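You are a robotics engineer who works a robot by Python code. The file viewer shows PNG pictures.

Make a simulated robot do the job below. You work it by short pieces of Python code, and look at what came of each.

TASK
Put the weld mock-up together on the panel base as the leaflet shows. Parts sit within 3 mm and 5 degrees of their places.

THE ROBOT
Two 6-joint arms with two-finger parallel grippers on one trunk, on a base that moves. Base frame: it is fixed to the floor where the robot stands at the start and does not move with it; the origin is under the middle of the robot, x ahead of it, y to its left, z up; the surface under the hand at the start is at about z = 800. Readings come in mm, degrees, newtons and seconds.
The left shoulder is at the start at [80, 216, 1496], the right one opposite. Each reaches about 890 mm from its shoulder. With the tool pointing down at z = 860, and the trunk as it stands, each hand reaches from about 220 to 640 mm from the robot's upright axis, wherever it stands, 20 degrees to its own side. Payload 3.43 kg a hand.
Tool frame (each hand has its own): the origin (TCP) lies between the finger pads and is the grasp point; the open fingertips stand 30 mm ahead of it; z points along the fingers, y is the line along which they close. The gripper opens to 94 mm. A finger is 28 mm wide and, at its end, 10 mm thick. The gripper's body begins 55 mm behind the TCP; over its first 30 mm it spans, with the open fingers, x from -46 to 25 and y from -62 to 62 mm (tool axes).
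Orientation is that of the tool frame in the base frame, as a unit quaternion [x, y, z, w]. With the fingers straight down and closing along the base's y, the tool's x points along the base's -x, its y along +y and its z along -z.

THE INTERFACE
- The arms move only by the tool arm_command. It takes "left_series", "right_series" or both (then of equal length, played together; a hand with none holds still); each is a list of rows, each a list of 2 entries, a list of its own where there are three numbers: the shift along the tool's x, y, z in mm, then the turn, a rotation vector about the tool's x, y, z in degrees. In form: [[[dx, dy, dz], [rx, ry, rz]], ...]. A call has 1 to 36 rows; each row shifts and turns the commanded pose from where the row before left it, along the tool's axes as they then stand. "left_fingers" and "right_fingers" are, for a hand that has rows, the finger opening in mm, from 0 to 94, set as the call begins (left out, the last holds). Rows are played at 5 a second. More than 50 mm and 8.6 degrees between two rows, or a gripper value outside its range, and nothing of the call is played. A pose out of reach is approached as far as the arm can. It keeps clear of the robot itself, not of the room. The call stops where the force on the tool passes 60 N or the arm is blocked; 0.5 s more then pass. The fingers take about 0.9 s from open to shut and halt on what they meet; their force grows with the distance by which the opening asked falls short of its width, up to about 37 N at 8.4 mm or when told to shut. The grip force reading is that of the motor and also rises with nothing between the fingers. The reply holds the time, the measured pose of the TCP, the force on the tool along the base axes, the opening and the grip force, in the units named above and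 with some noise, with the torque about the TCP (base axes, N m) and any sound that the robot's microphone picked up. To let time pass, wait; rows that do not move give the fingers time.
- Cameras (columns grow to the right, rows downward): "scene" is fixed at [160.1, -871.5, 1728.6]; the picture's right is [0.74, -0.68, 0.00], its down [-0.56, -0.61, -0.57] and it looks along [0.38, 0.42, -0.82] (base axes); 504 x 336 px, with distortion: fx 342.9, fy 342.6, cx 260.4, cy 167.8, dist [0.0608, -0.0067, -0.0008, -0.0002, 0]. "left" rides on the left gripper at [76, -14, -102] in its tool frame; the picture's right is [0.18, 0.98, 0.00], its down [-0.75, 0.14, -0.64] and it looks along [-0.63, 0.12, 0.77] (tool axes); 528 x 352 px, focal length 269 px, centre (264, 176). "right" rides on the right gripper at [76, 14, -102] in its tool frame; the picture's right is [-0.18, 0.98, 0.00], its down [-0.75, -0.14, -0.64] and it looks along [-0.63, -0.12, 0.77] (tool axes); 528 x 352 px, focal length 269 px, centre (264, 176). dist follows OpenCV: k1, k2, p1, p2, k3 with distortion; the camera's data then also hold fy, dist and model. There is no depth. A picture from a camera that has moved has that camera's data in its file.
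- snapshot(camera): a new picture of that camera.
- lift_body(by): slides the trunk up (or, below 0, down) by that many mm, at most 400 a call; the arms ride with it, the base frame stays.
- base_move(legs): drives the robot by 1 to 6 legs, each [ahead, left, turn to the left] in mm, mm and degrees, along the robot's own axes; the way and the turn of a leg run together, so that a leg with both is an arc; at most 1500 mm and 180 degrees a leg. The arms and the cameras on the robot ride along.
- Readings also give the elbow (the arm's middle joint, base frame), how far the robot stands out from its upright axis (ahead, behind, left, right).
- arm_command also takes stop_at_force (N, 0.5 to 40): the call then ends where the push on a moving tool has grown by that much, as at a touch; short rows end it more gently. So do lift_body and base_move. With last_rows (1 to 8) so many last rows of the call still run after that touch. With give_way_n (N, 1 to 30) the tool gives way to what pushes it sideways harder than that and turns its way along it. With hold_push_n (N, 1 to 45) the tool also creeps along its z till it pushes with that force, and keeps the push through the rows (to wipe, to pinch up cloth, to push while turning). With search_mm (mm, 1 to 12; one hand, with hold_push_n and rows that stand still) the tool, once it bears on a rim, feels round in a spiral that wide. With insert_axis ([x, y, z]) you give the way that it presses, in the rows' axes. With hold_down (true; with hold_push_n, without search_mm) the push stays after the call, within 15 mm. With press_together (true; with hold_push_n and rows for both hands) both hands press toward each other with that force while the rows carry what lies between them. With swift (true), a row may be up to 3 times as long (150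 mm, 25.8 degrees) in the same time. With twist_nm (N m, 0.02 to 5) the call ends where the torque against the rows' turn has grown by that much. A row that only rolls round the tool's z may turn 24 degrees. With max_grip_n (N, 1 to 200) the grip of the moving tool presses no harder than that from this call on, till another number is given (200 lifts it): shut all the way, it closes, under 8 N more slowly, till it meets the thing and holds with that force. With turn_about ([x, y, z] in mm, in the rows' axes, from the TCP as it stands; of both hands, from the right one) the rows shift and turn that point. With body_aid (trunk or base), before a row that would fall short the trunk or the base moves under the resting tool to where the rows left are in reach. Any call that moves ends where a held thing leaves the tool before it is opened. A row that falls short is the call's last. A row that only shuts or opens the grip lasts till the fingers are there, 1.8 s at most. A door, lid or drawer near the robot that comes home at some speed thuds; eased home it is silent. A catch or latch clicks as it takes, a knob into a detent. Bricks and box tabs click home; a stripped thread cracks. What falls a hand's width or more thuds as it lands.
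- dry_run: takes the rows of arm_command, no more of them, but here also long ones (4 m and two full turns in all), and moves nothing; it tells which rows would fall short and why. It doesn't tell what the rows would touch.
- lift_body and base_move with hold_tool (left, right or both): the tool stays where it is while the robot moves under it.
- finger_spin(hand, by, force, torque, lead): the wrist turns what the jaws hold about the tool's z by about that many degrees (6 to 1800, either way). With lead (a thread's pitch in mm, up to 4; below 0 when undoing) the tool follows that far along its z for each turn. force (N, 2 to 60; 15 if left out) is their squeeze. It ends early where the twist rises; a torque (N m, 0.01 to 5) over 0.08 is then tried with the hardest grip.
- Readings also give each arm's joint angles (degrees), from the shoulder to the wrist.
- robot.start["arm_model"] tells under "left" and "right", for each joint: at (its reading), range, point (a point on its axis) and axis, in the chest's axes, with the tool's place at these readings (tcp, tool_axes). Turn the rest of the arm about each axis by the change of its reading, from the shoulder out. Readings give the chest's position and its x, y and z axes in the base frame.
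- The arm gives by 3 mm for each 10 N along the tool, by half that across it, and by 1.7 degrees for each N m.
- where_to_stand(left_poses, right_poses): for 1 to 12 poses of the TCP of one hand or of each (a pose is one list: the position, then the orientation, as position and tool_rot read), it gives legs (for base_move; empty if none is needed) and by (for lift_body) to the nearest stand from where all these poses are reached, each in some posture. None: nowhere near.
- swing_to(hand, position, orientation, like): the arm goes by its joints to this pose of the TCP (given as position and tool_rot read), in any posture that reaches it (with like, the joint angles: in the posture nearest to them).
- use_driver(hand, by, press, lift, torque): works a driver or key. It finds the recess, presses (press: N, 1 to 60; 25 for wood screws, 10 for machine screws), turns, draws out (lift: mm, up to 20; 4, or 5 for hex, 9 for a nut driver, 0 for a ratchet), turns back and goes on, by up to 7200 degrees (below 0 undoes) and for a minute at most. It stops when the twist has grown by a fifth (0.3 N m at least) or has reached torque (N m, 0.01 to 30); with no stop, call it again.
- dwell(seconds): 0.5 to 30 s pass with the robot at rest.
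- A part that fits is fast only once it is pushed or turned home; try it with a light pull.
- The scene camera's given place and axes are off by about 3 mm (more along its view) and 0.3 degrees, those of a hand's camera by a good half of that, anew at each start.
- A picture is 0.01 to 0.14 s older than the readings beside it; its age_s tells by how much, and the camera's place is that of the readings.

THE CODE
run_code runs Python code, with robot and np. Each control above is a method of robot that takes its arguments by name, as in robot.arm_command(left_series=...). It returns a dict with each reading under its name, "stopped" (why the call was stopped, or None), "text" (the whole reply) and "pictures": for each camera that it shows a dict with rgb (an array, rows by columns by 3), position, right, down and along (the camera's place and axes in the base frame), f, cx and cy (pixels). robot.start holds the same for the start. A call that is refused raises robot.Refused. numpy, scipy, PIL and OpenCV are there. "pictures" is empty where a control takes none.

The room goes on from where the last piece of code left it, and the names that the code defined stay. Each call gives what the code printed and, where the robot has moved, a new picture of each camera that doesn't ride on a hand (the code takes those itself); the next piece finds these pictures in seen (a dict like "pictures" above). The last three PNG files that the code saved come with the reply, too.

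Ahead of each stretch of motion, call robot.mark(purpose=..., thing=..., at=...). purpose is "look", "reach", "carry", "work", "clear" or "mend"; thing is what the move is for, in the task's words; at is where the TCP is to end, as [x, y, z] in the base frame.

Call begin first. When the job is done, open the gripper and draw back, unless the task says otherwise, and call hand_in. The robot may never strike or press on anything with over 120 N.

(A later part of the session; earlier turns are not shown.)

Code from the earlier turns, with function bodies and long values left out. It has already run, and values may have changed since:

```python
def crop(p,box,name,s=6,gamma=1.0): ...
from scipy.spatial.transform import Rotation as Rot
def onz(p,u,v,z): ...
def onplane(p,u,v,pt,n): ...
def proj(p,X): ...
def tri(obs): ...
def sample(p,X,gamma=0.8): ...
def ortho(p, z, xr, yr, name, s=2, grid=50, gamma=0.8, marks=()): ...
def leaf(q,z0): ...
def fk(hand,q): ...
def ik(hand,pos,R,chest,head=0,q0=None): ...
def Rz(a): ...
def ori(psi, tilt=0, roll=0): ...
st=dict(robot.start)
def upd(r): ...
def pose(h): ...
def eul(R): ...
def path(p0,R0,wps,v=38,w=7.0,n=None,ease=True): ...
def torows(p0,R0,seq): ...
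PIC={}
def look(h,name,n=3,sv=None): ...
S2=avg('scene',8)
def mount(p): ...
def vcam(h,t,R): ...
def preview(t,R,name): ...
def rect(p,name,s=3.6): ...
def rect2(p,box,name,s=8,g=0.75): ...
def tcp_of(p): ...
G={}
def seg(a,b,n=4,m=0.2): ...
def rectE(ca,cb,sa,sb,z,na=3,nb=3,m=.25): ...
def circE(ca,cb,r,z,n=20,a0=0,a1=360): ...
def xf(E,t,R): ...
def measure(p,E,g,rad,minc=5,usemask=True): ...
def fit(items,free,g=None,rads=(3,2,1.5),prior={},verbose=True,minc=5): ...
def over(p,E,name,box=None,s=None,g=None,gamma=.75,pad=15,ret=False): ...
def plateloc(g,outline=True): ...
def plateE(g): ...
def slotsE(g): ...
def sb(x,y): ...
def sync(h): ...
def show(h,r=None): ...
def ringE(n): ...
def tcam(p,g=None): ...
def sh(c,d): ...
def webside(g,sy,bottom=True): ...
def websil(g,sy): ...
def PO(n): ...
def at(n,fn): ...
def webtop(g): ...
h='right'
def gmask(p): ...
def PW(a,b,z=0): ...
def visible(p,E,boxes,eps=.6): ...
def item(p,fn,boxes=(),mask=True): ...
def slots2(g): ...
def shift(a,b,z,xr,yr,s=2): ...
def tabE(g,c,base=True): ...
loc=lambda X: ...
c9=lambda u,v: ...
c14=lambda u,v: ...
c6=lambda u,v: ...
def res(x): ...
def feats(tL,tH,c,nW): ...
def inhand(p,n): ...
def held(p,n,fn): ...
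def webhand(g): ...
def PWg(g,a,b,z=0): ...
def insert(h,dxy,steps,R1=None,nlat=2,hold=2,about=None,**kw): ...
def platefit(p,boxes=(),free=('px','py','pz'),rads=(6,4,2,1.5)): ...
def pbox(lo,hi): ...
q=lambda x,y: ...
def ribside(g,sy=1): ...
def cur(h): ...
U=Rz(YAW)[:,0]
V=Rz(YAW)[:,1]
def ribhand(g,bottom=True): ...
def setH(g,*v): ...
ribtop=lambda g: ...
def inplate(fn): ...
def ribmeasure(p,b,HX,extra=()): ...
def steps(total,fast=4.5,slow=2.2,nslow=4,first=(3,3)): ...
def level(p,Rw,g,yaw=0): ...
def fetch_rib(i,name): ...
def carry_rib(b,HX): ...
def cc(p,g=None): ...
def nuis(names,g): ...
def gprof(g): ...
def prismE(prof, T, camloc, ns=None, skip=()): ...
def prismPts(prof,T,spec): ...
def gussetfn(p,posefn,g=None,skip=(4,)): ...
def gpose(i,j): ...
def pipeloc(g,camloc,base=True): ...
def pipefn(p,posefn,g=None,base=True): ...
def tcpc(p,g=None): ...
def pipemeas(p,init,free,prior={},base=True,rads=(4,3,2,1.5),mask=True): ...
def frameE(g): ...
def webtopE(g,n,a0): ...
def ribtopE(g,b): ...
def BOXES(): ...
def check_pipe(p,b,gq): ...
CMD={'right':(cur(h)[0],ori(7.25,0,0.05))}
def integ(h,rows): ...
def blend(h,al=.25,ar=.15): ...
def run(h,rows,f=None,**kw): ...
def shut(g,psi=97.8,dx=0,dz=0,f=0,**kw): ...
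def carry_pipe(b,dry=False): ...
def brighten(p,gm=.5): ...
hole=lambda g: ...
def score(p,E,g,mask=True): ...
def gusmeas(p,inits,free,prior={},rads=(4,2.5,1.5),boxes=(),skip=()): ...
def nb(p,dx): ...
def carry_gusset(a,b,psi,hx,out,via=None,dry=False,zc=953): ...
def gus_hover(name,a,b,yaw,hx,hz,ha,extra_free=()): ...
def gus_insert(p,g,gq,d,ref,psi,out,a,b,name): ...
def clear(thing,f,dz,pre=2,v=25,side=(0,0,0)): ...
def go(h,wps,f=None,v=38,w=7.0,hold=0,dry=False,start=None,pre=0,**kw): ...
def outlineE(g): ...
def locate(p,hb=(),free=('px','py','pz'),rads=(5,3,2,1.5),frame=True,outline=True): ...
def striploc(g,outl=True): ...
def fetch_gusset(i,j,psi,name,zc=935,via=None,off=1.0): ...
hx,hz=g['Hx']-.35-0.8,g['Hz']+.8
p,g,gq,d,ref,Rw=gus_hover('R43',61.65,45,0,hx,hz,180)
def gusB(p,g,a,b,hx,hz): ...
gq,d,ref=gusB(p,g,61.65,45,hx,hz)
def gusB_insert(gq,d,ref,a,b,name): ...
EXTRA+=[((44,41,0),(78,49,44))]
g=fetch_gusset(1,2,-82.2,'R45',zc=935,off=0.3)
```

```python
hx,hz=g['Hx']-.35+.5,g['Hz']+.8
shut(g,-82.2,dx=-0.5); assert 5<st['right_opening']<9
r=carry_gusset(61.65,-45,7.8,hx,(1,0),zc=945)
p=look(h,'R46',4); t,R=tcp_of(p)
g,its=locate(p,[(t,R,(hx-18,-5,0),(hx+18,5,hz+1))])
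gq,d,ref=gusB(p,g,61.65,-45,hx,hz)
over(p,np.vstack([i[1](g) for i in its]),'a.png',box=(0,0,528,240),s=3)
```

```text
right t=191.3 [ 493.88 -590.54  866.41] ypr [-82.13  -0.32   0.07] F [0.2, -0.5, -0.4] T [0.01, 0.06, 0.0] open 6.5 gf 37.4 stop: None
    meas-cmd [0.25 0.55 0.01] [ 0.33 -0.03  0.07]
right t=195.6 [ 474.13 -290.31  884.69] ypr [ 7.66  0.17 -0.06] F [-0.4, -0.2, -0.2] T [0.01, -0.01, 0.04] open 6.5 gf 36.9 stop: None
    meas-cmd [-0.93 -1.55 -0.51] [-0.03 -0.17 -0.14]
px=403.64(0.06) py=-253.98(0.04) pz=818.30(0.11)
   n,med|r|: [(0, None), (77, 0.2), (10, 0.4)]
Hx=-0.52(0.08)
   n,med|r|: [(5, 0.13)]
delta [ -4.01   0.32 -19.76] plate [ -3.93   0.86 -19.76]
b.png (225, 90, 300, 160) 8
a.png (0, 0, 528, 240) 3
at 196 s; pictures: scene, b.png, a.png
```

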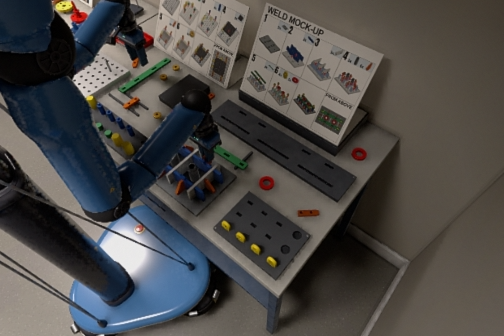

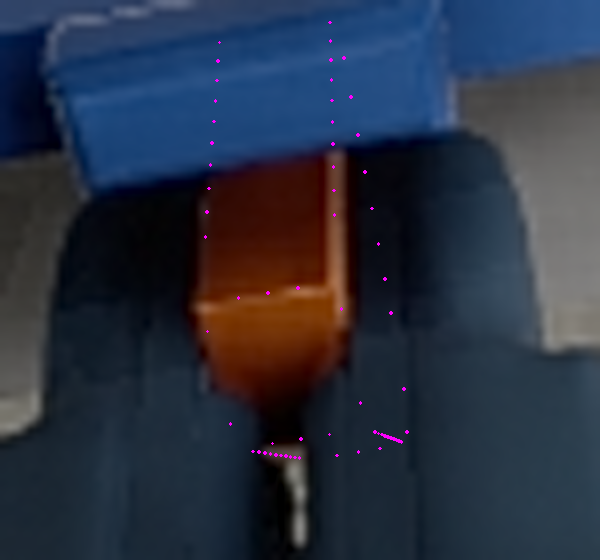

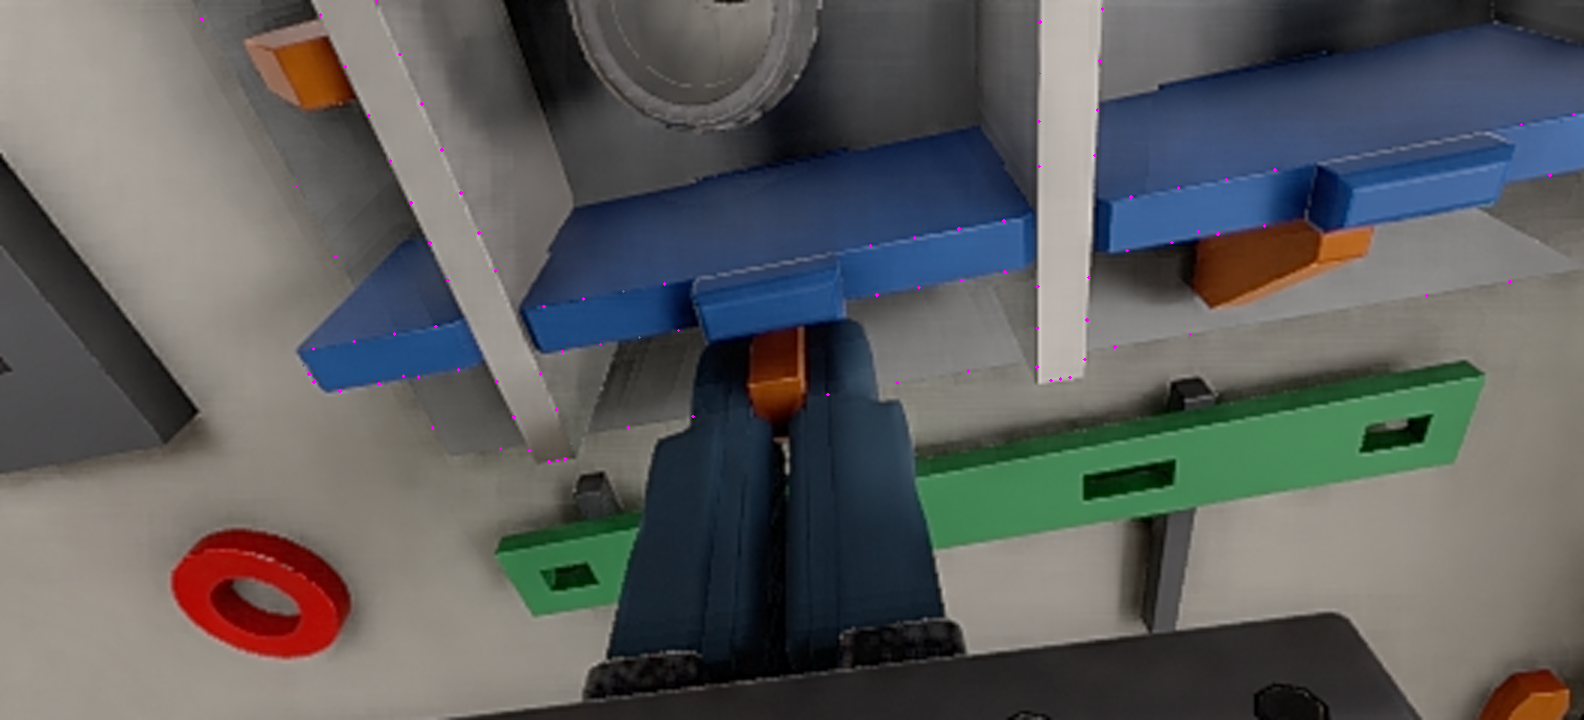

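```python
gusB_insert(gq,d+0.1*V-[0,0,.5],ref,61.65,-45,'R47')
```

```text
right t=198.4 [ 470.25 -288.64  864.58] ypr [ 7.68  0.   -0.12] F [-0.5, -0.9, 4.5] T [-0.04, 0.07, -0.01] open 6.5 gf 36.9 stop: None
    read [470.7, -288.1, 863.4] meanF [-0.28, -0.16, 3.67] 
    meas-cmd [-0.24  0.39 -0.48] [-0.15 -0.17 -0.24]
px=403.16(0.05) py=-252.57(0.03) pz=818.62(0.07)
   n,med|r|: [(0, None), (75, 0.2), (11, 0.6)]
Hx=-0.63(0.10)
   n,med|r|: [(5, 0.16)]
delta [-0.57  0.13  0.66] plate [-0.55  0.21  0.66]
b.png (225, 90, 300, 160) 8
a.png (0, 0, 528, 240) 3
at 198 s; pictures: scene, b.png, a.png
```

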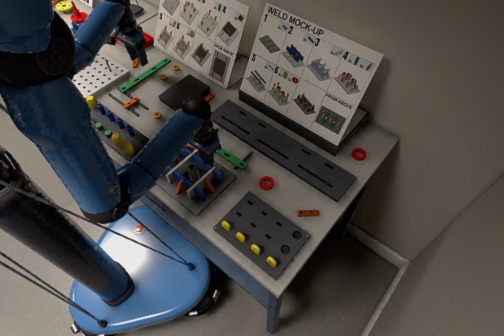

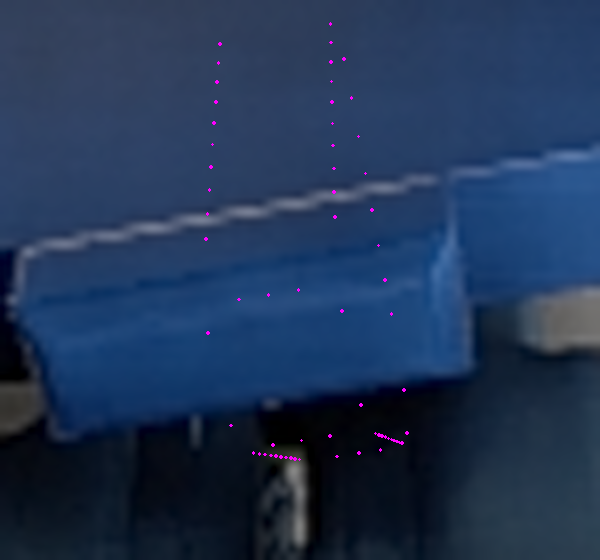

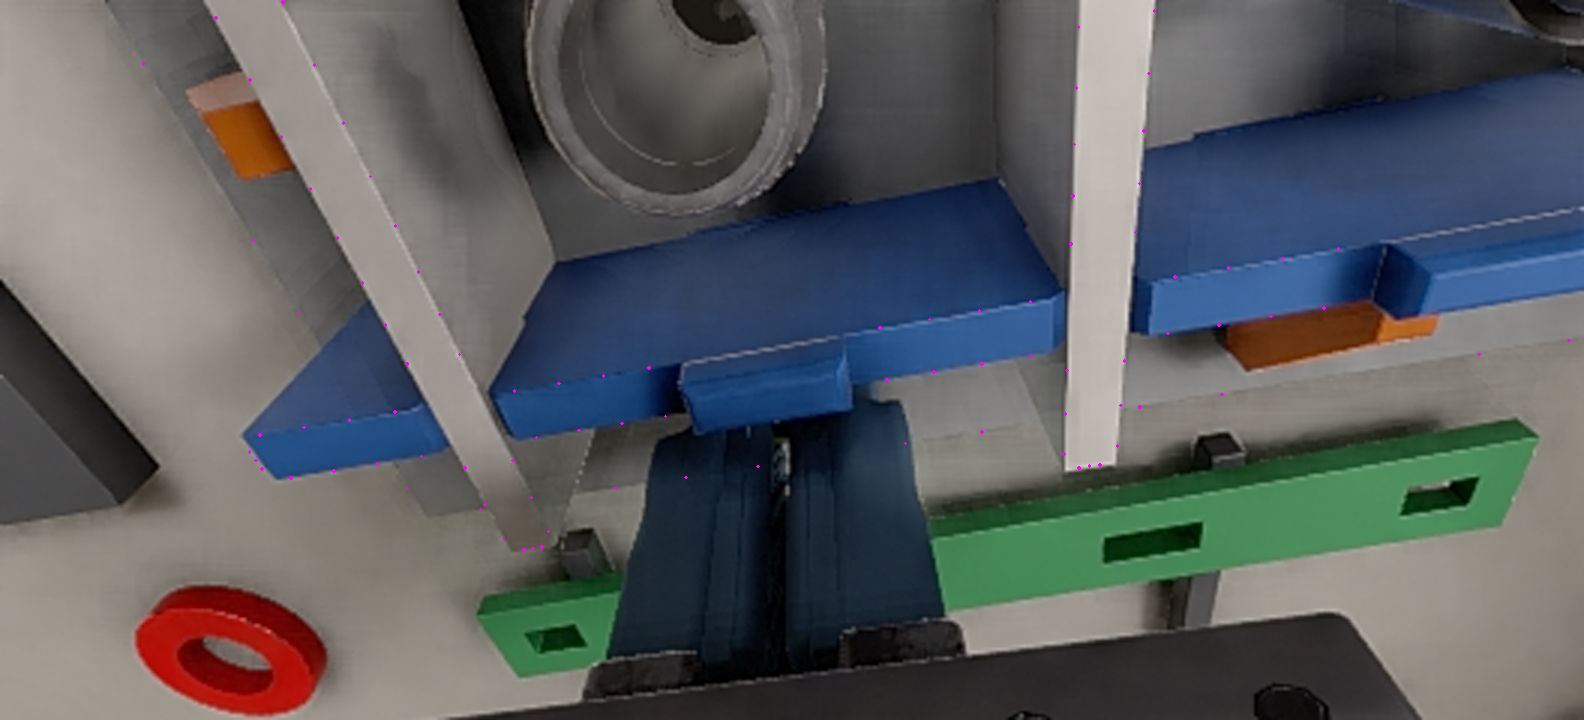

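```python
EXTRA+=[((44,-49,0),(78,-41,44))]
for k in('R41','R38','R9'):
    p=PIC[k]; g=dict(G); bx=BOXES() if k!='R9' else ()
    cl=PO('s1')(g)[1].T@(cc(p)['position']-PO('s1')(g)[0]); sy=np.sign(cl[1])
    fn=at('s1',lambda g:seg((-125,sy*g['sW']/2,-g['sT']),(125,sy*g['sW']/2,-g['sT']),40,.02))
    fit([item(p,at('s1',striploc),bx)],['s1x','s1y','s1z'],g=g,rads=(4,2,1.5))
    g['sT']=9.; fit([item(p,fn,bx)],['sT'],g=g,rads=(3,2,1.5))
for a in(40,-40):
  for ps in(-82.2,97.8):
    t=PW(a,0); print(a,ps,end=' ')
    go('left',[((557,232,935),None),((t[0]+30,0,935),ori((ps+11)/2)),((t[0],t[1],935),ori(ps)),((t[0],t[1],895),None)],dry=True,v=50,w=8.5)
```

```text
s1x=532.55(0.30) s1y=-249.68(0.22) s1z=822.27(0.35)
   n,med|r|: [(46, 0.1)]
sT=7.67(0.11)
   n,med|r|: [(16, 0.11)]
s1x=533.33(0.31) s1y=-250.21(0.21) s1z=821.55(0.34)
   n,med|r|: [(52, 0.11)]
sT=7.73(0.09)
   n,med|r|: [(21, 0.11)]
s1x=533.36(0.14) s1y=-250.05(0.10) s1z=821.46(0.20)
   n,med|r|: [(60, 0.11)]
sT=7.68(0.08)
   n,med|r|: [(23, 0.12)]
40 -82.2 14 left hand would fall short: row 12, 13 (row 12: the arm would meet the other arm; short by 22.0 mm and 4.0 degrees; no clear posture reaches the last pose from here; it does with the base -71.0 mm ahead and -71.0 to the left; it does with the tool turned by [-18.0, -24.0, 0.0] degrees about the base axes; with body_aid the robot looks for a place from which the rows are in reach)
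40 97.8 14 left hand would fall short: row 11, 12, 13 (row 11: the arm would meet the other arm; short by 40.0 mm and 7.0 degrees; no clear posture reaches the last pose from here; it does with the base -71.0 mm ahead and -71.0 to the left; with body_aid the robot looks for a place from which the rows are in reach)
-40 -82.2 15 left hand would fall short: row 13, 14 (row 13: the arm would meet the robot's body; short by 23.0 mm and 4.0 degrees; no clear posture reaches the last pose from here; it does with the base -71.0 mm ahead and -71.0 to the left; it does with the tool turned by [-12.0, 9.0, 0.0] degrees about the base axes; with body_aid the robot looks for a place from which the rows are in reach)
-40 97.8 14 left hand would fall short: row 11, 12, 13 (row 11: the arm would meet the other arm; short by 17.0 mm and 3.0 degrees; no clear posture reaches the last pose from here; it does with the base 0.0 mm ahead and -100.0 to the left; with body_aid the robot looks for a place from which the rows are in reach)
at 198 s; pictures: scene
```

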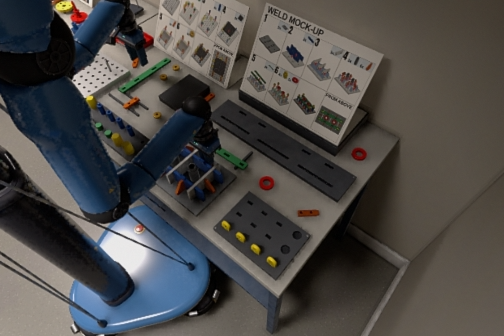

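```python
G.update(sT=7.8)
clear('sixth gusset',24,50,side=2*U)
g0=np.array([G['s1x'],G['s1y'],841.]); t0,_=CMD[h]
robot.mark(purpose='reach',thing='right green strip',at=[float(x) for x in g0])
r=go(h,[(t0+[8,5,8],ori(22)),(g0+[-3,-2,62],ori(94)),(g0+[0,0,35],ori(100),22),(g0,None,16)],f=38,hold=2,w=8)
p=look(h,'R48',4)
def stripmeas(p,inits,free,prior={},rads=(4,2.5,1.5)):
    best=None; fn=held(p,'H',striploc)
    for ini in inits:
        g=setH(dict(G),*ini); fit([(p,fn)],free,g=g,rads=rads,prior=prior,verbose=False); sc=score(p,fn(g),g)
        if best is None or sc>best[0]: best=(sc,g)
    fit([(p,fn)],free,g=best[1],rads=(1.5,),prior=prior); print('score',best[0]); return best[1],fn
g,fn=stripmeas(p,[(hx,hy,19.5,0,0,0) for hx in(-2,0,2) for hy in(-2,0,2)],['Hx','Hy','Hz','Ha','Hp'],{'Hp':(0,.3)})
over(p,fn(g),'a.png',box=(150,0,400,240),s=4)
```

```text
right t=200.9 [ 472.23 -289.17  911.34] ypr [ 7.67  0.04 -0.14] F [-1.4, 0.5, -0.7] T [-0.02, 0.01, -0.02] open 23.9 gf 0.2 stop: None
    meas-cmd [-0.9  -0.77 -1.13] [-0.14 -0.19 -0.21]
right t=204.5 [ 535.13 -251.56  841.36] ypr [100.08   0.05   0.21] F [0.4, 0.1, 0.8] T [0.0, -0.02, 0.01] open 37.8 gf 0.0 stop: None
    meas-cmd [ 1.06 -0.61  0.53] [0.01 0.22 0.08]
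Hx=0.92(0.12) Hy=0.26(0.05) Hz=18.32(0.30) Ha=-0.11(0.05) Hp=0.24(0.25)
   n,med|r|: [(55, 0.2)]
score 46
a.png (150, 0, 400, 240) 4
at 205 s; pictures: scene, a.png
```

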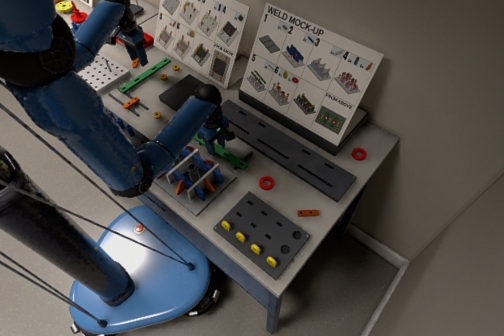

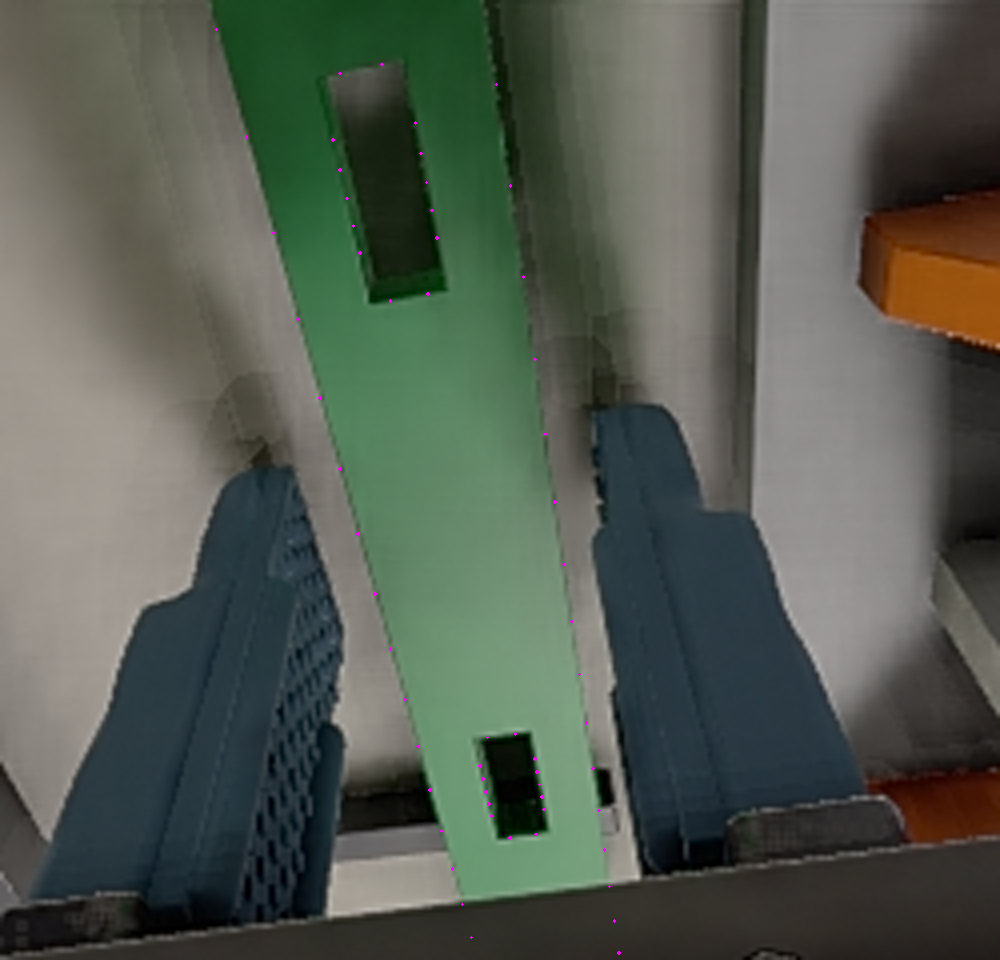

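```python
shut(g,100.0,dx=0.5); print(st['right_opening']); assert 22<st['right_opening']<27
t0,_=CMD[h]; tgt=PW(-40,0); tgt[2]=909
robot.mark(purpose='carry',thing='right green strip',at=[float(tgt[0]),float(tgt[1]),894])
r=go(h,[(t0+[0,0,15],None,12),(t0+[-3,0,72],None,30),(t0+[-35,-2,90],ori(99)),((tgt[0]+8,tgt[1],930),ori(97.8)),(tgt,None,15)],hold=2)
def strip_hover(name,a,hand='right',init=(0.4,0,18.3,0,0,0)):
    p=look(hand,name,5); t,R=tcp_of(p)
    g,its=locate(p,[(t,R,(-128,-14,17),(128,14,28))])
    gq,fn=stripmeas(p,[init],['Hx','Hy','Hz','Ha','Hp','Hr'],{'Hp':(0,.5),'Hr':(0,.4),'Hz':(init[2],.7)},rads=(3,2,1.5))
    w,Rw=inhand(p,'H')(gq); ref=w+Rw@[0,0,-8]; n='WN' if a<0 else 'WF'; d=PWg(g,a+G[n+'a'],G[n+'b'],49.7)-ref
    print('delta',d,'plate',Rz(-7.8)@d,Rot.from_matrix(Rw).as_euler('ZYX',degrees=True))
    over(p,np.vstack([i[1](g) for i in its]+[fn(gq)]),'a.png',box=(0,0,528,240),s=3)
    return p,g,gq,d,ref,Rw
p,g,gq,d,ref,Rw=strip_hover('R49',-40)
```

```text
right t=206.1 [ 535.35 -251.55  840.97] ypr [100.07   0.05   0.21] F [0.0, 0.2, -0.1] T [0.04, -0.01, 0.01] open 24.7 gf 37.3 stop: None
    meas-cmd [1.3  0.11 0.05] [0.02 0.22 0.07]
24.7
right t=209.1 [ 363.78 -259.9   909.57] ypr [97.97 -0.11  0.16] F [-0.4, 0.4, -1.1] T [0.0, -0.01, -0.05] open 24.7 gf 36.6 stop: None
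    meas-cmd [-0.13 -0.12  0.38] [-0.13  0.14  0.17]
px=403.66(0.09) py=-254.64(0.11) pz=819.21(0.16)
   n,med|r|: [(2, 0.46), (45, 0.1), (14, 0.19)]
Hx=0.90(0.11) Hy=-0.23(0.06) Hz=17.99(0.28) Ha=0.05(0.07) Hp=0.34(0.24) Hr=-0.04(0.40)
   n,med|r|: [(42, 0.21)]
score 34
delta [  0.15   0.83 -14.67] plate [  0.26   0.8  -14.67] [98.02  0.45  0.12]
a.png (0, 0, 528, 240) 3
at 209 s; pictures: scene, a.png
```

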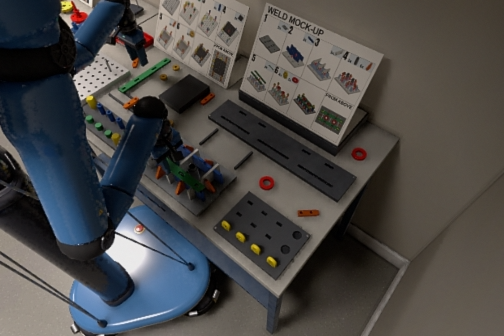

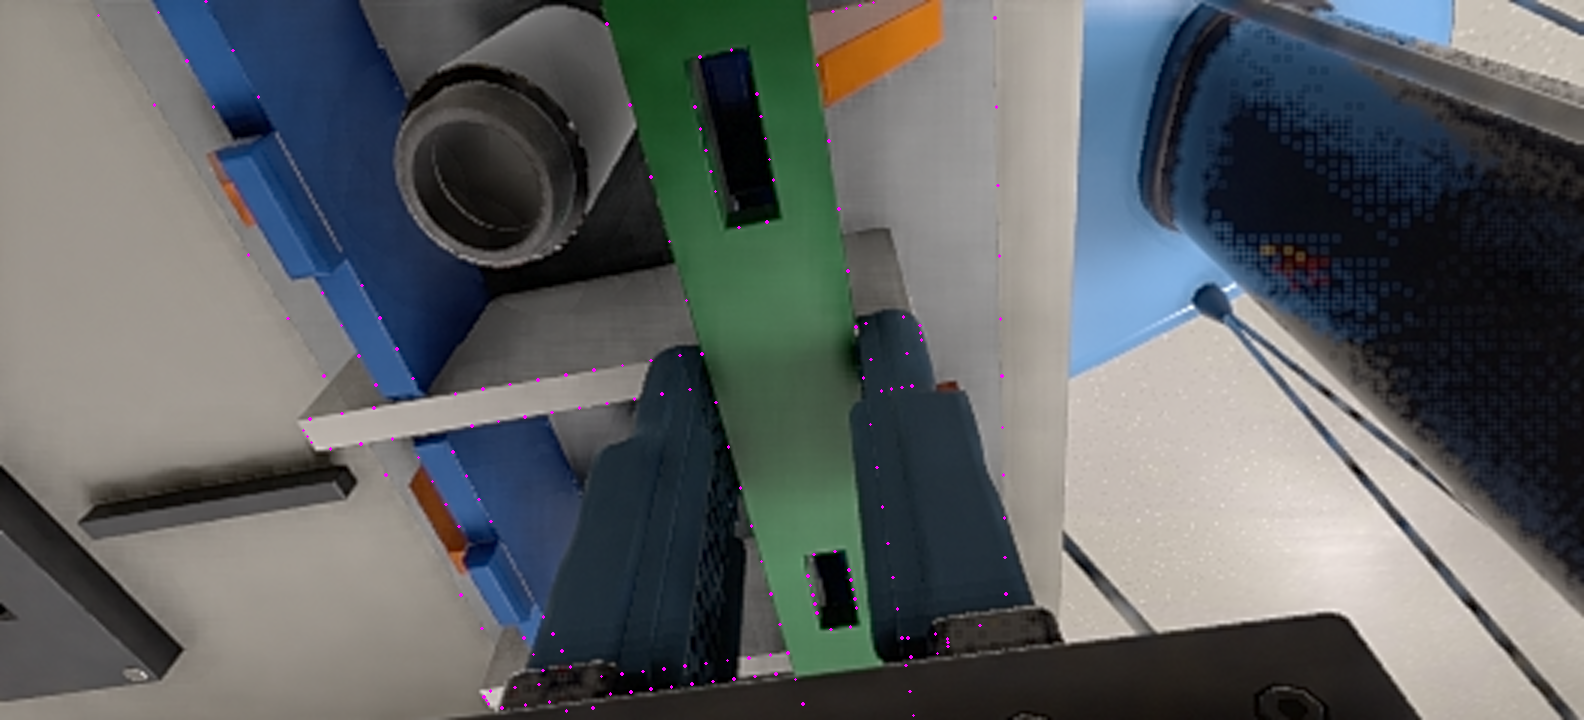

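```python
r=insert(h,d,steps(14.7+1.8,fast=2.2,slow=1.8,first=(1.5,2)),ori(97.8),about=ref,stop_at_force=8)
p,g,gq,d,ref,Rw=strip_hover('R50',-40)
```

```text
right t=211.7 [ 364.17 -258.69  894.95] ypr [97.47  0.02 -0.27] F [0.1, -1.1, 6.6] T [-0.08, 0.01, 0.01] open 24.7 gf 36.9 stop: None
    read [363.3, -256.9, 894.7] meanF [0.68, -1.72, 6.03] 
    meas-cmd [-0.25  0.02  0.24] [-0.05 -0.14 -0.18]
px=404.07(0.10) py=-254.31(0.09) pz=818.87(0.14)
   n,med|r|: [(3, 0.11), (43, 0.11), (10, 0.44)]
Hx=0.81(0.13) Hy=-0.24(0.06) Hz=18.18(0.27) Ha=0.10(0.06) Hp=0.23(0.21) Hr=-0.07(0.40)
   n,med|r|: [(42, 0.2)]
score 39
delta [-0.02 -0.25 -0.21] plate [-0.05 -0.24 -0.21] [97.57  0.21 -0.33]
a.png (0, 0, 528, 240) 3
at 212 s; pictures: scene, a.png
```

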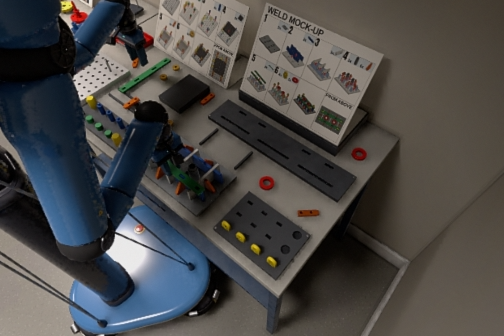

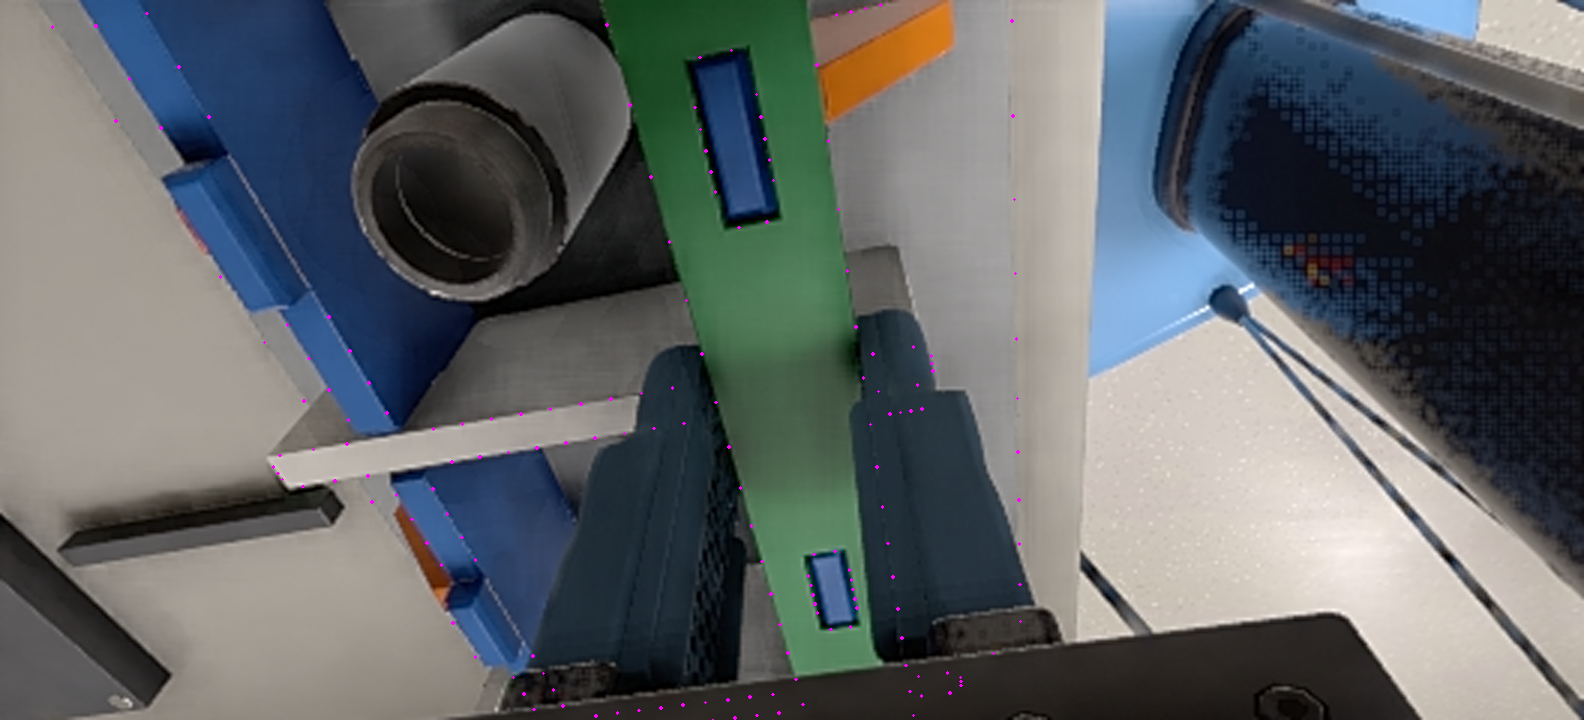

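```python
EXTRA+=[((-53,-125,49.7),(-27,125,57.4))]
clear('right green strip',36,42)
crop(PIC['R21'],(0,10,110,90),'a.png',10,.8)
crop(PIC['R0'],(130,15,320,110),'b.png',7,.8)
r0=cc(PIC['R0'])
print(tri([(r0,858/3,125/3),(cc(PIC['R21']),128/3,140/3),(cc(S2),130+478/5,80+725/5)]))
for u_,v_ in((858,125),(715,177),(583,222),(460,265)): print(onz(r0,u_/3,v_/3,838))
```

```text
right t=214.2 [ 363.22 -257.59  934.82] ypr [97.56  0.07 -0.31] F [-0.4, -0.4, -0.3] T [-0.02, -0.02, 0.03] open 35.7 gf 0.1 stop: None
    meas-cmd [-0.9   0.65  0.05] [ 0.01 -0.16 -0.07]
(array([ 373.81, -495.29,  833.92]), [array([ 1.5, -0.2]), array([-0.6,  1.7]), array([-0. ,  0.6])])
[ 372.71 -497.04  838.  ]
[ 380.45 -551.21  838.  ]
[ 387.07 -604.74  838.  ]
[ 394.08 -658.3   838.  ]
at 214 s; pictures: scene, a.png, b.png
```

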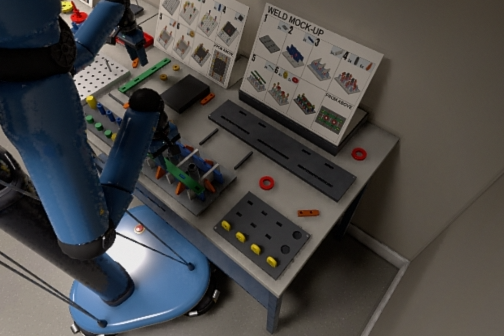

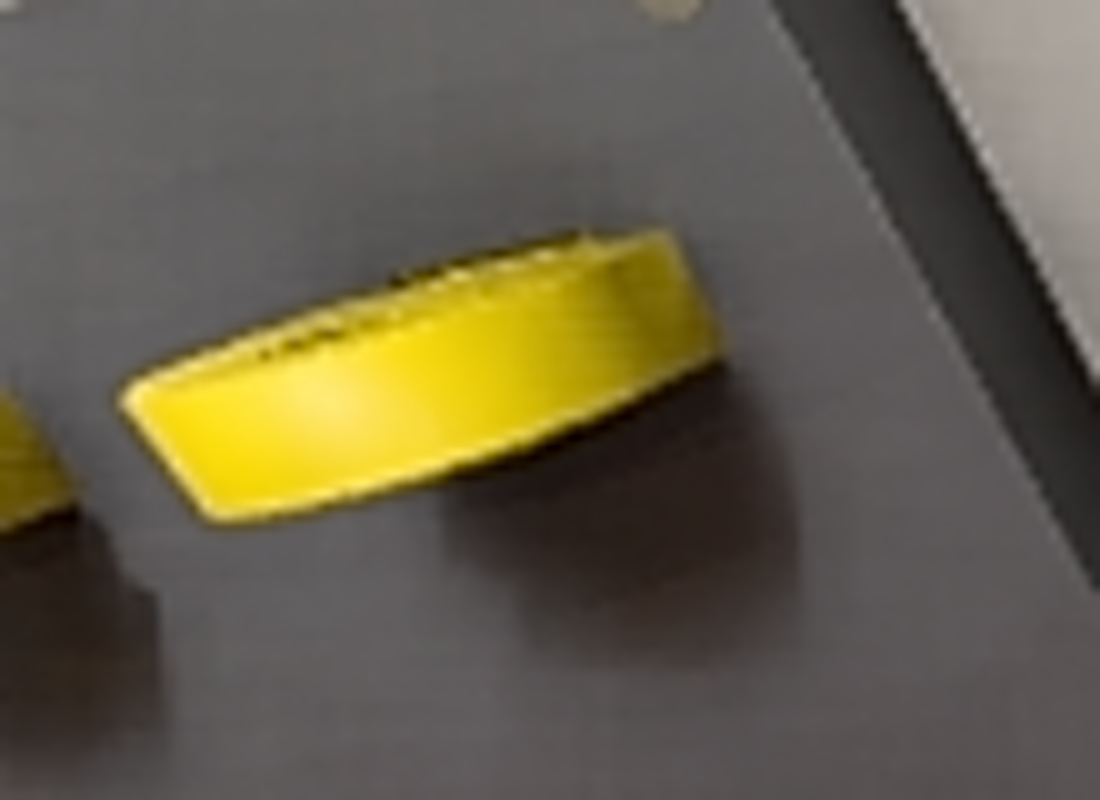

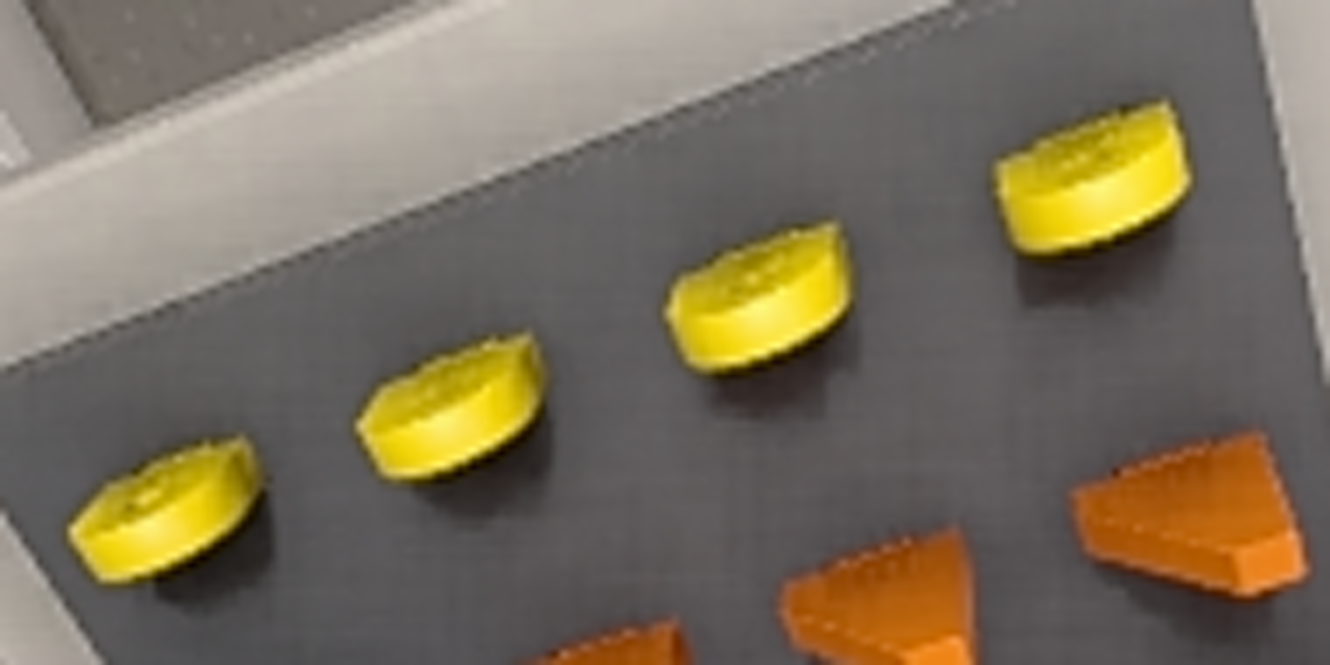

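```python
G.update(lw=14.,lh=16.,lT=7.8,Lx=373.3,Ly=-496.3,Lz=820.1,lb=14.)
def lprof(g):
    return [(g['lw'],0)]+[(g['lw']*np.cos(a),g['lh']+g['lw']*np.sin(a)) for a in np.radians(np.linspace(0,180,13))]+[(-g['lw'],0)]
def lugfn(p,posefn,g=None,base=True):
    g=g or G; t,R=posefn(g); cl=R.T@(cc(p,g)['position']-t); pr_=lprof(g); n=len(pr_); P_=np.array(pr_)
    fv=[np.dot([P_[(i+1)%n][1]-P_[i][1],P_[i][0]-P_[(i+1)%n][0]],cl[[0,2]]-P_[i])>0 for i in range(n)]
    spec=[s for s in prismE(pr_,8,cl,skip=() if base else (n-1,)) if s[0]=='e' or fv[s[1]]!=fv[s[1]-1]]
    spec=[(k,i,s,(1 if k=='e' and 0<i<n-2 else (5 if k=='c' else m))) for k,i,s,m in spec]
    return lambda g: xf(prismPts(lprof(g),g['lT'],spec),*posefn(g))
def lpose(j): return lambda g:(np.array([g['Lx'],g['Ly'],g['Lz']])-V*55*j,Rz(97.8))
PIC['R34b']=PIC['R34']
its=[(PIC[k],lugfn(PIC[k],lpose(j))) for k,js in(('R0',range(4)),('R1',range(4)),('R21',[0]),('R34',[0])) for j in js]
fit(its,['Lx','Ly','lw','lh','lT'],rads=(4,3,2,1.5))
over(PIC['R21'],its[-2][1](G),'a.png'); over(PIC['R0'],np.vstack([i[1](G) for i in its[:4]]),'b.png')
for j in range(4):
    t=lpose(j)(G)[0]; print(j,t,end=' ')
    go(h,[((430,-420,940),ori(97.8)),((t[0],t[1],910),None),((t[0],t[1],853),None)],dry=True)
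print('ring2',onz(cc(S2),200+1430/9,85+618/9,813))
```

```text
Lx=373.33(0.05) Ly=-496.58(0.04) lw=13.94(0.04) lh=15.71(0.19) lT=8.00(0.08)
   n,med|r|: [(47, 0.3), (51, 0.39), (52, 0.39), (49, 0.39), (49, 0.13), (48, 0.31), (47, 0.4), (50, 0.6), (46, 0.52), (24, 0.39)]
a.png (0, 18, 85, 76) 10
b.png (125, 15, 314, 113) 7
0 [ 373.33 -496.58  820.1 ] 11 right hand would fall short: row 8, 9, 10, 11 (row 8: the arm would meet the robot's body; short by 30.0 mm and 0.0 degrees; no clear posture reaches the last pose from here; it does with the base 0.0 mm ahead and 100.0 to the left; it does with the tool turned by [-12.0, 9.0, 0.0] degrees about the base axes; with body_aid the robot looks for a place from which the rows are in reach)
1 [ 380.75 -551.07  820.1 ] 12 right hand would fall short: row 8, 9, 10, 11, 12 (row 8: the arm would meet the robot's body; short by 23.0 mm and 0.0 degrees; no clear posture reaches the last pose from here; it does with the base 71.0 mm ahead and 71.0 to the left; it does with the tool turned by [-12.0, 9.0, 0.0] degrees about the base axes; with body_aid the robot looks for a place from which the rows are in reach)
2 [ 388.18 -605.57  820.1 ] 13 right hand would fall short: row 9 (row 9: the arm would meet the robot's body; short by 32.0 mm and 0.0 degrees; another posture of the arm reaches the last pose; with body_aid the robot looks for a place from which the rows are in reach)
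3 [ 395.61 -660.07  820.1 ] 15 every row is in reach
ring2 [ 874.99 -586.46  813.  ]
at 214 s; pictures: scene, a.png, b.png
```

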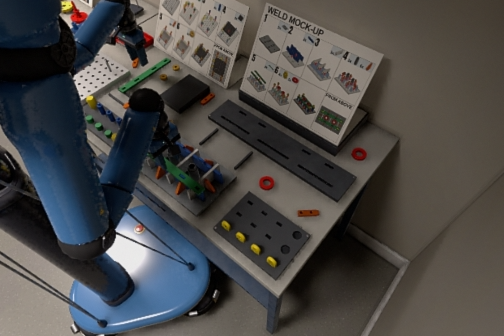

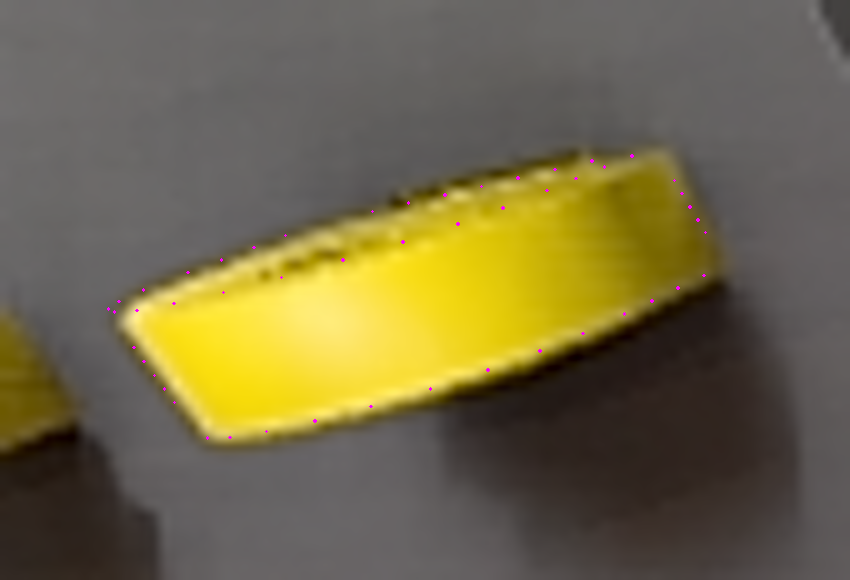

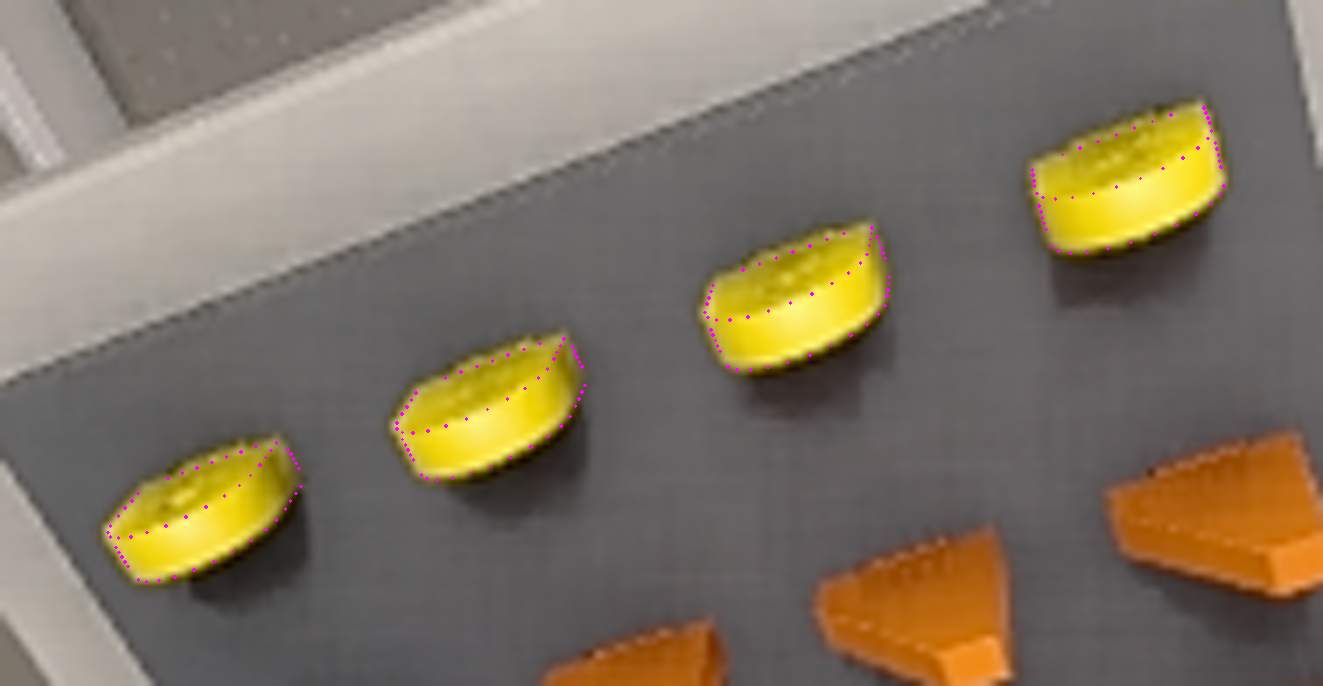

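```python
G.update(lw=14.,lh=15.8,lT=7.9)
robot.mark(purpose='reach',thing='yellow lugs (step back for reach)',at=[293,-258,935])
r=upd(robot.base_move(legs=[[-70,0,0]],hold_tool='left')); print(r['text'])
for hh in('left','right'):
    sync(hh); CMD[hh]=cur(hh); show(hh)
t=lpose(0)(G)[0]
wp=[((330,-400,932),ori(97.8)),((t[0],t[1]+8,915),None),((t[0],t[1],897),None,20)]
go(h,wp+[((t[0],t[1],853),None)],dry=True)
```

```text
time: 216.5
left_position: [557.7, 233.1, 903.8]
left_tool_rot: [-0.093, 0.996, -0.002, 0.001]
left_wrist_force: [-0.5, -0.3, -0.2]
left_torque: [-0.02, 0.01, -0.03]
left_opening: 44.8
left_gripper_force: 0.1
left_joint angles: [21.8, 15.8, 0.0, 83.2, 0.3, -98.9, -11.0]
left_elbow: [259.2, 116.3, 1096.8]
right_position: [293.3, -256.6, 934.6]
right_tool_rot: [0.751, -0.66, 0.001, -0.001]
right_wrist_force: [0.4, 1.0, -0.4]
right_torque: [-0.01, 0.01, -0.03]
right_opening: 35.7
right_gripper_force: 0.1
right_joint angles: [-34.7, -25.9, 0.0, 131.0, -0.1, -104.8, -62.9]
right_elbow: [32.8, -438.3, 1092.4]
trunk travel left (down, up): [-767.0, 73.0]
robot x, y, heading: [53.9, -148.6, -0.2]
stands out: [552.0, 380.0, 436.0, 372.0]
chest position: [56.0, -149.3, 1434.8]
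chest axes: [[1.0, -0.0017, -0.0009], [0.0017, 1.0, 0.0], [0.0009, 0.0, 1.0]]
left t=216.5 [559.   232.53 903.1 ] ypr [10.75 -0.12 -0.22] F [-0.5, -0.3, -0.2] T [-0.02, 0.01, -0.03] open 44.8 gf 0.1 stop: None
right t=216.5 [ 294.53 -258.16  934.25] ypr [97.46  0.1  -0.24] F [0.4, 1.0, -0.4] T [-0.01, 0.01, -0.03] open 35.7 gf 0.1 stop: None
11 every row is in reach
at 216 s; pictures: scene
```

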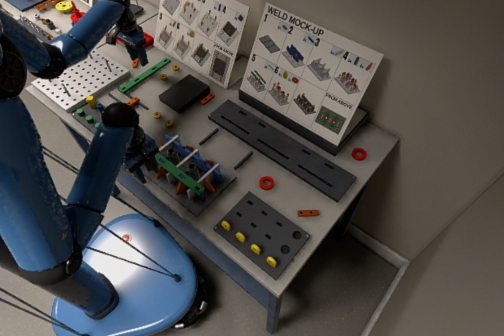

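```python
robot.mark(purpose='reach',thing='first yellow lug',at=[float(t[0]),float(t[1]),853])
r=go(h,[((330,-400,930),ori(97.8)),((t[0]-2,t[1]+8,908),None),((t[0],t[1],885),None,22),((t[0],t[1],853.2),None,18)],f=26,hold=2)
def lugmeas(p,inits,free,prior={},rads=(4,2.5,1.5),boxes=(),base=True):
    best=None
    for ini in inits:
        g=setH(dict(G),*ini); f0=lugfn(p,inhand(p,'H'),g,base); v=visible(p,f0(g),boxes); fn=(lambda f0,v:(lambda g:f0(g)[v]))(f0,v)
        fit([(p,fn)],free,g=g,rads=rads,prior=prior,verbose=False); sc=score(p,fn(g),g)
        if best is None or sc>best[0]: best=(sc,g,fn)
    fit([(p,best[2])],free,g=best[1],rads=(1.5,),prior=prior); print('score',best[0])
    return best[1],best[2]
p=look(h,'R51',4)
gl,fn=lugmeas(p,[(hx,hy,33,0,0,0) for hx in(-2.5,0,2.5) for hy in(-2,0,2)],['Hx','Hy','Hz'],{'Hz':(33,1.5)})
over(p,fn(gl),'a.png',pad=30)
p=look('left','L5',5)
# left camera: fingertip corners in the tool frame
tl=tcam(p); print(tl['position'])
print(tri([(sh(tl,(0,47.1,0)),528/3,268/3),(sh(tl,(0,22.4,0)),679/3,296/3),(sh(tl,(0,-47.1,0)),1072/3,366/3),(sh(tl,(0,-22.4,0)),941/3,343/3)]))
print(tri([(sh(tl,(0,-47.1,0)),1018/3,484/3),(sh(tl,(0,-22.4,0)),899/3,467/3)]))
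g=dict(G); its=[(p,at('s2',striploc))]
fit(its,['s2x','s2y','s2z','s2a','s2p'],g=g,rads=(5,3,2,1.5)); fit(its,['s2x','s2y','s2z','s2a','s2p','s2r'],g=dict(g),rads=(1.5,))
over(p,its[0][1](g),'b.png'); print(tcp_of(p)[0],pose('left')[0])
```

```text
right t=219.5 [ 374.17 -496.77  854.27] ypr [97.99 -0.06 -0.02] F [0.4, -0.2, -0.3] T [0.01, 0.02, -0.01] open 25.8 gf 0.1 stop: None
    meas-cmd [-0.04  0.49  0.64] [-0.06 -0.03  0.19]
Hx=-0.45(0.32) Hy=-0.91(0.09) Hz=34.23(0.50)
   n,med|r|: [(45, 0.34)]
score 30
a.png (220, 72, 305, 196) 8
[  77.07  -14.33 -102.18]
(array([17.9 , -0.02, 25.16]), [array([-0. ,  0.7]), array([0.2, 0.2]), array([ 0.6, -0.3]), array([-0.7, -0.5])])
(array([-10.64,   1.  ,  27.73]), [array([-0. ,  0.2]), array([ 0. , -0.2])])
s2x=560.93(0.15) s2y=234.84(0.08) s2z=813.42(0.59) s2a=10.67(0.04) s2p=1.79(0.23)
   n,med|r|: [(78, 0.1)]
s2x=560.85(0.18) s2y=234.80(0.08) s2z=813.71(0.67) s2a=10.68(0.04) s2p=1.90(0.26) s2r=-1.11(1.55)
   n,med|r|: [(78, 0.1)]
b.png (216, 0, 357, 219) 4
[558.67 233.76 905.26] [556.5 234.  905. ]
at 219 s; pictures: scene, a.png, b.png
```

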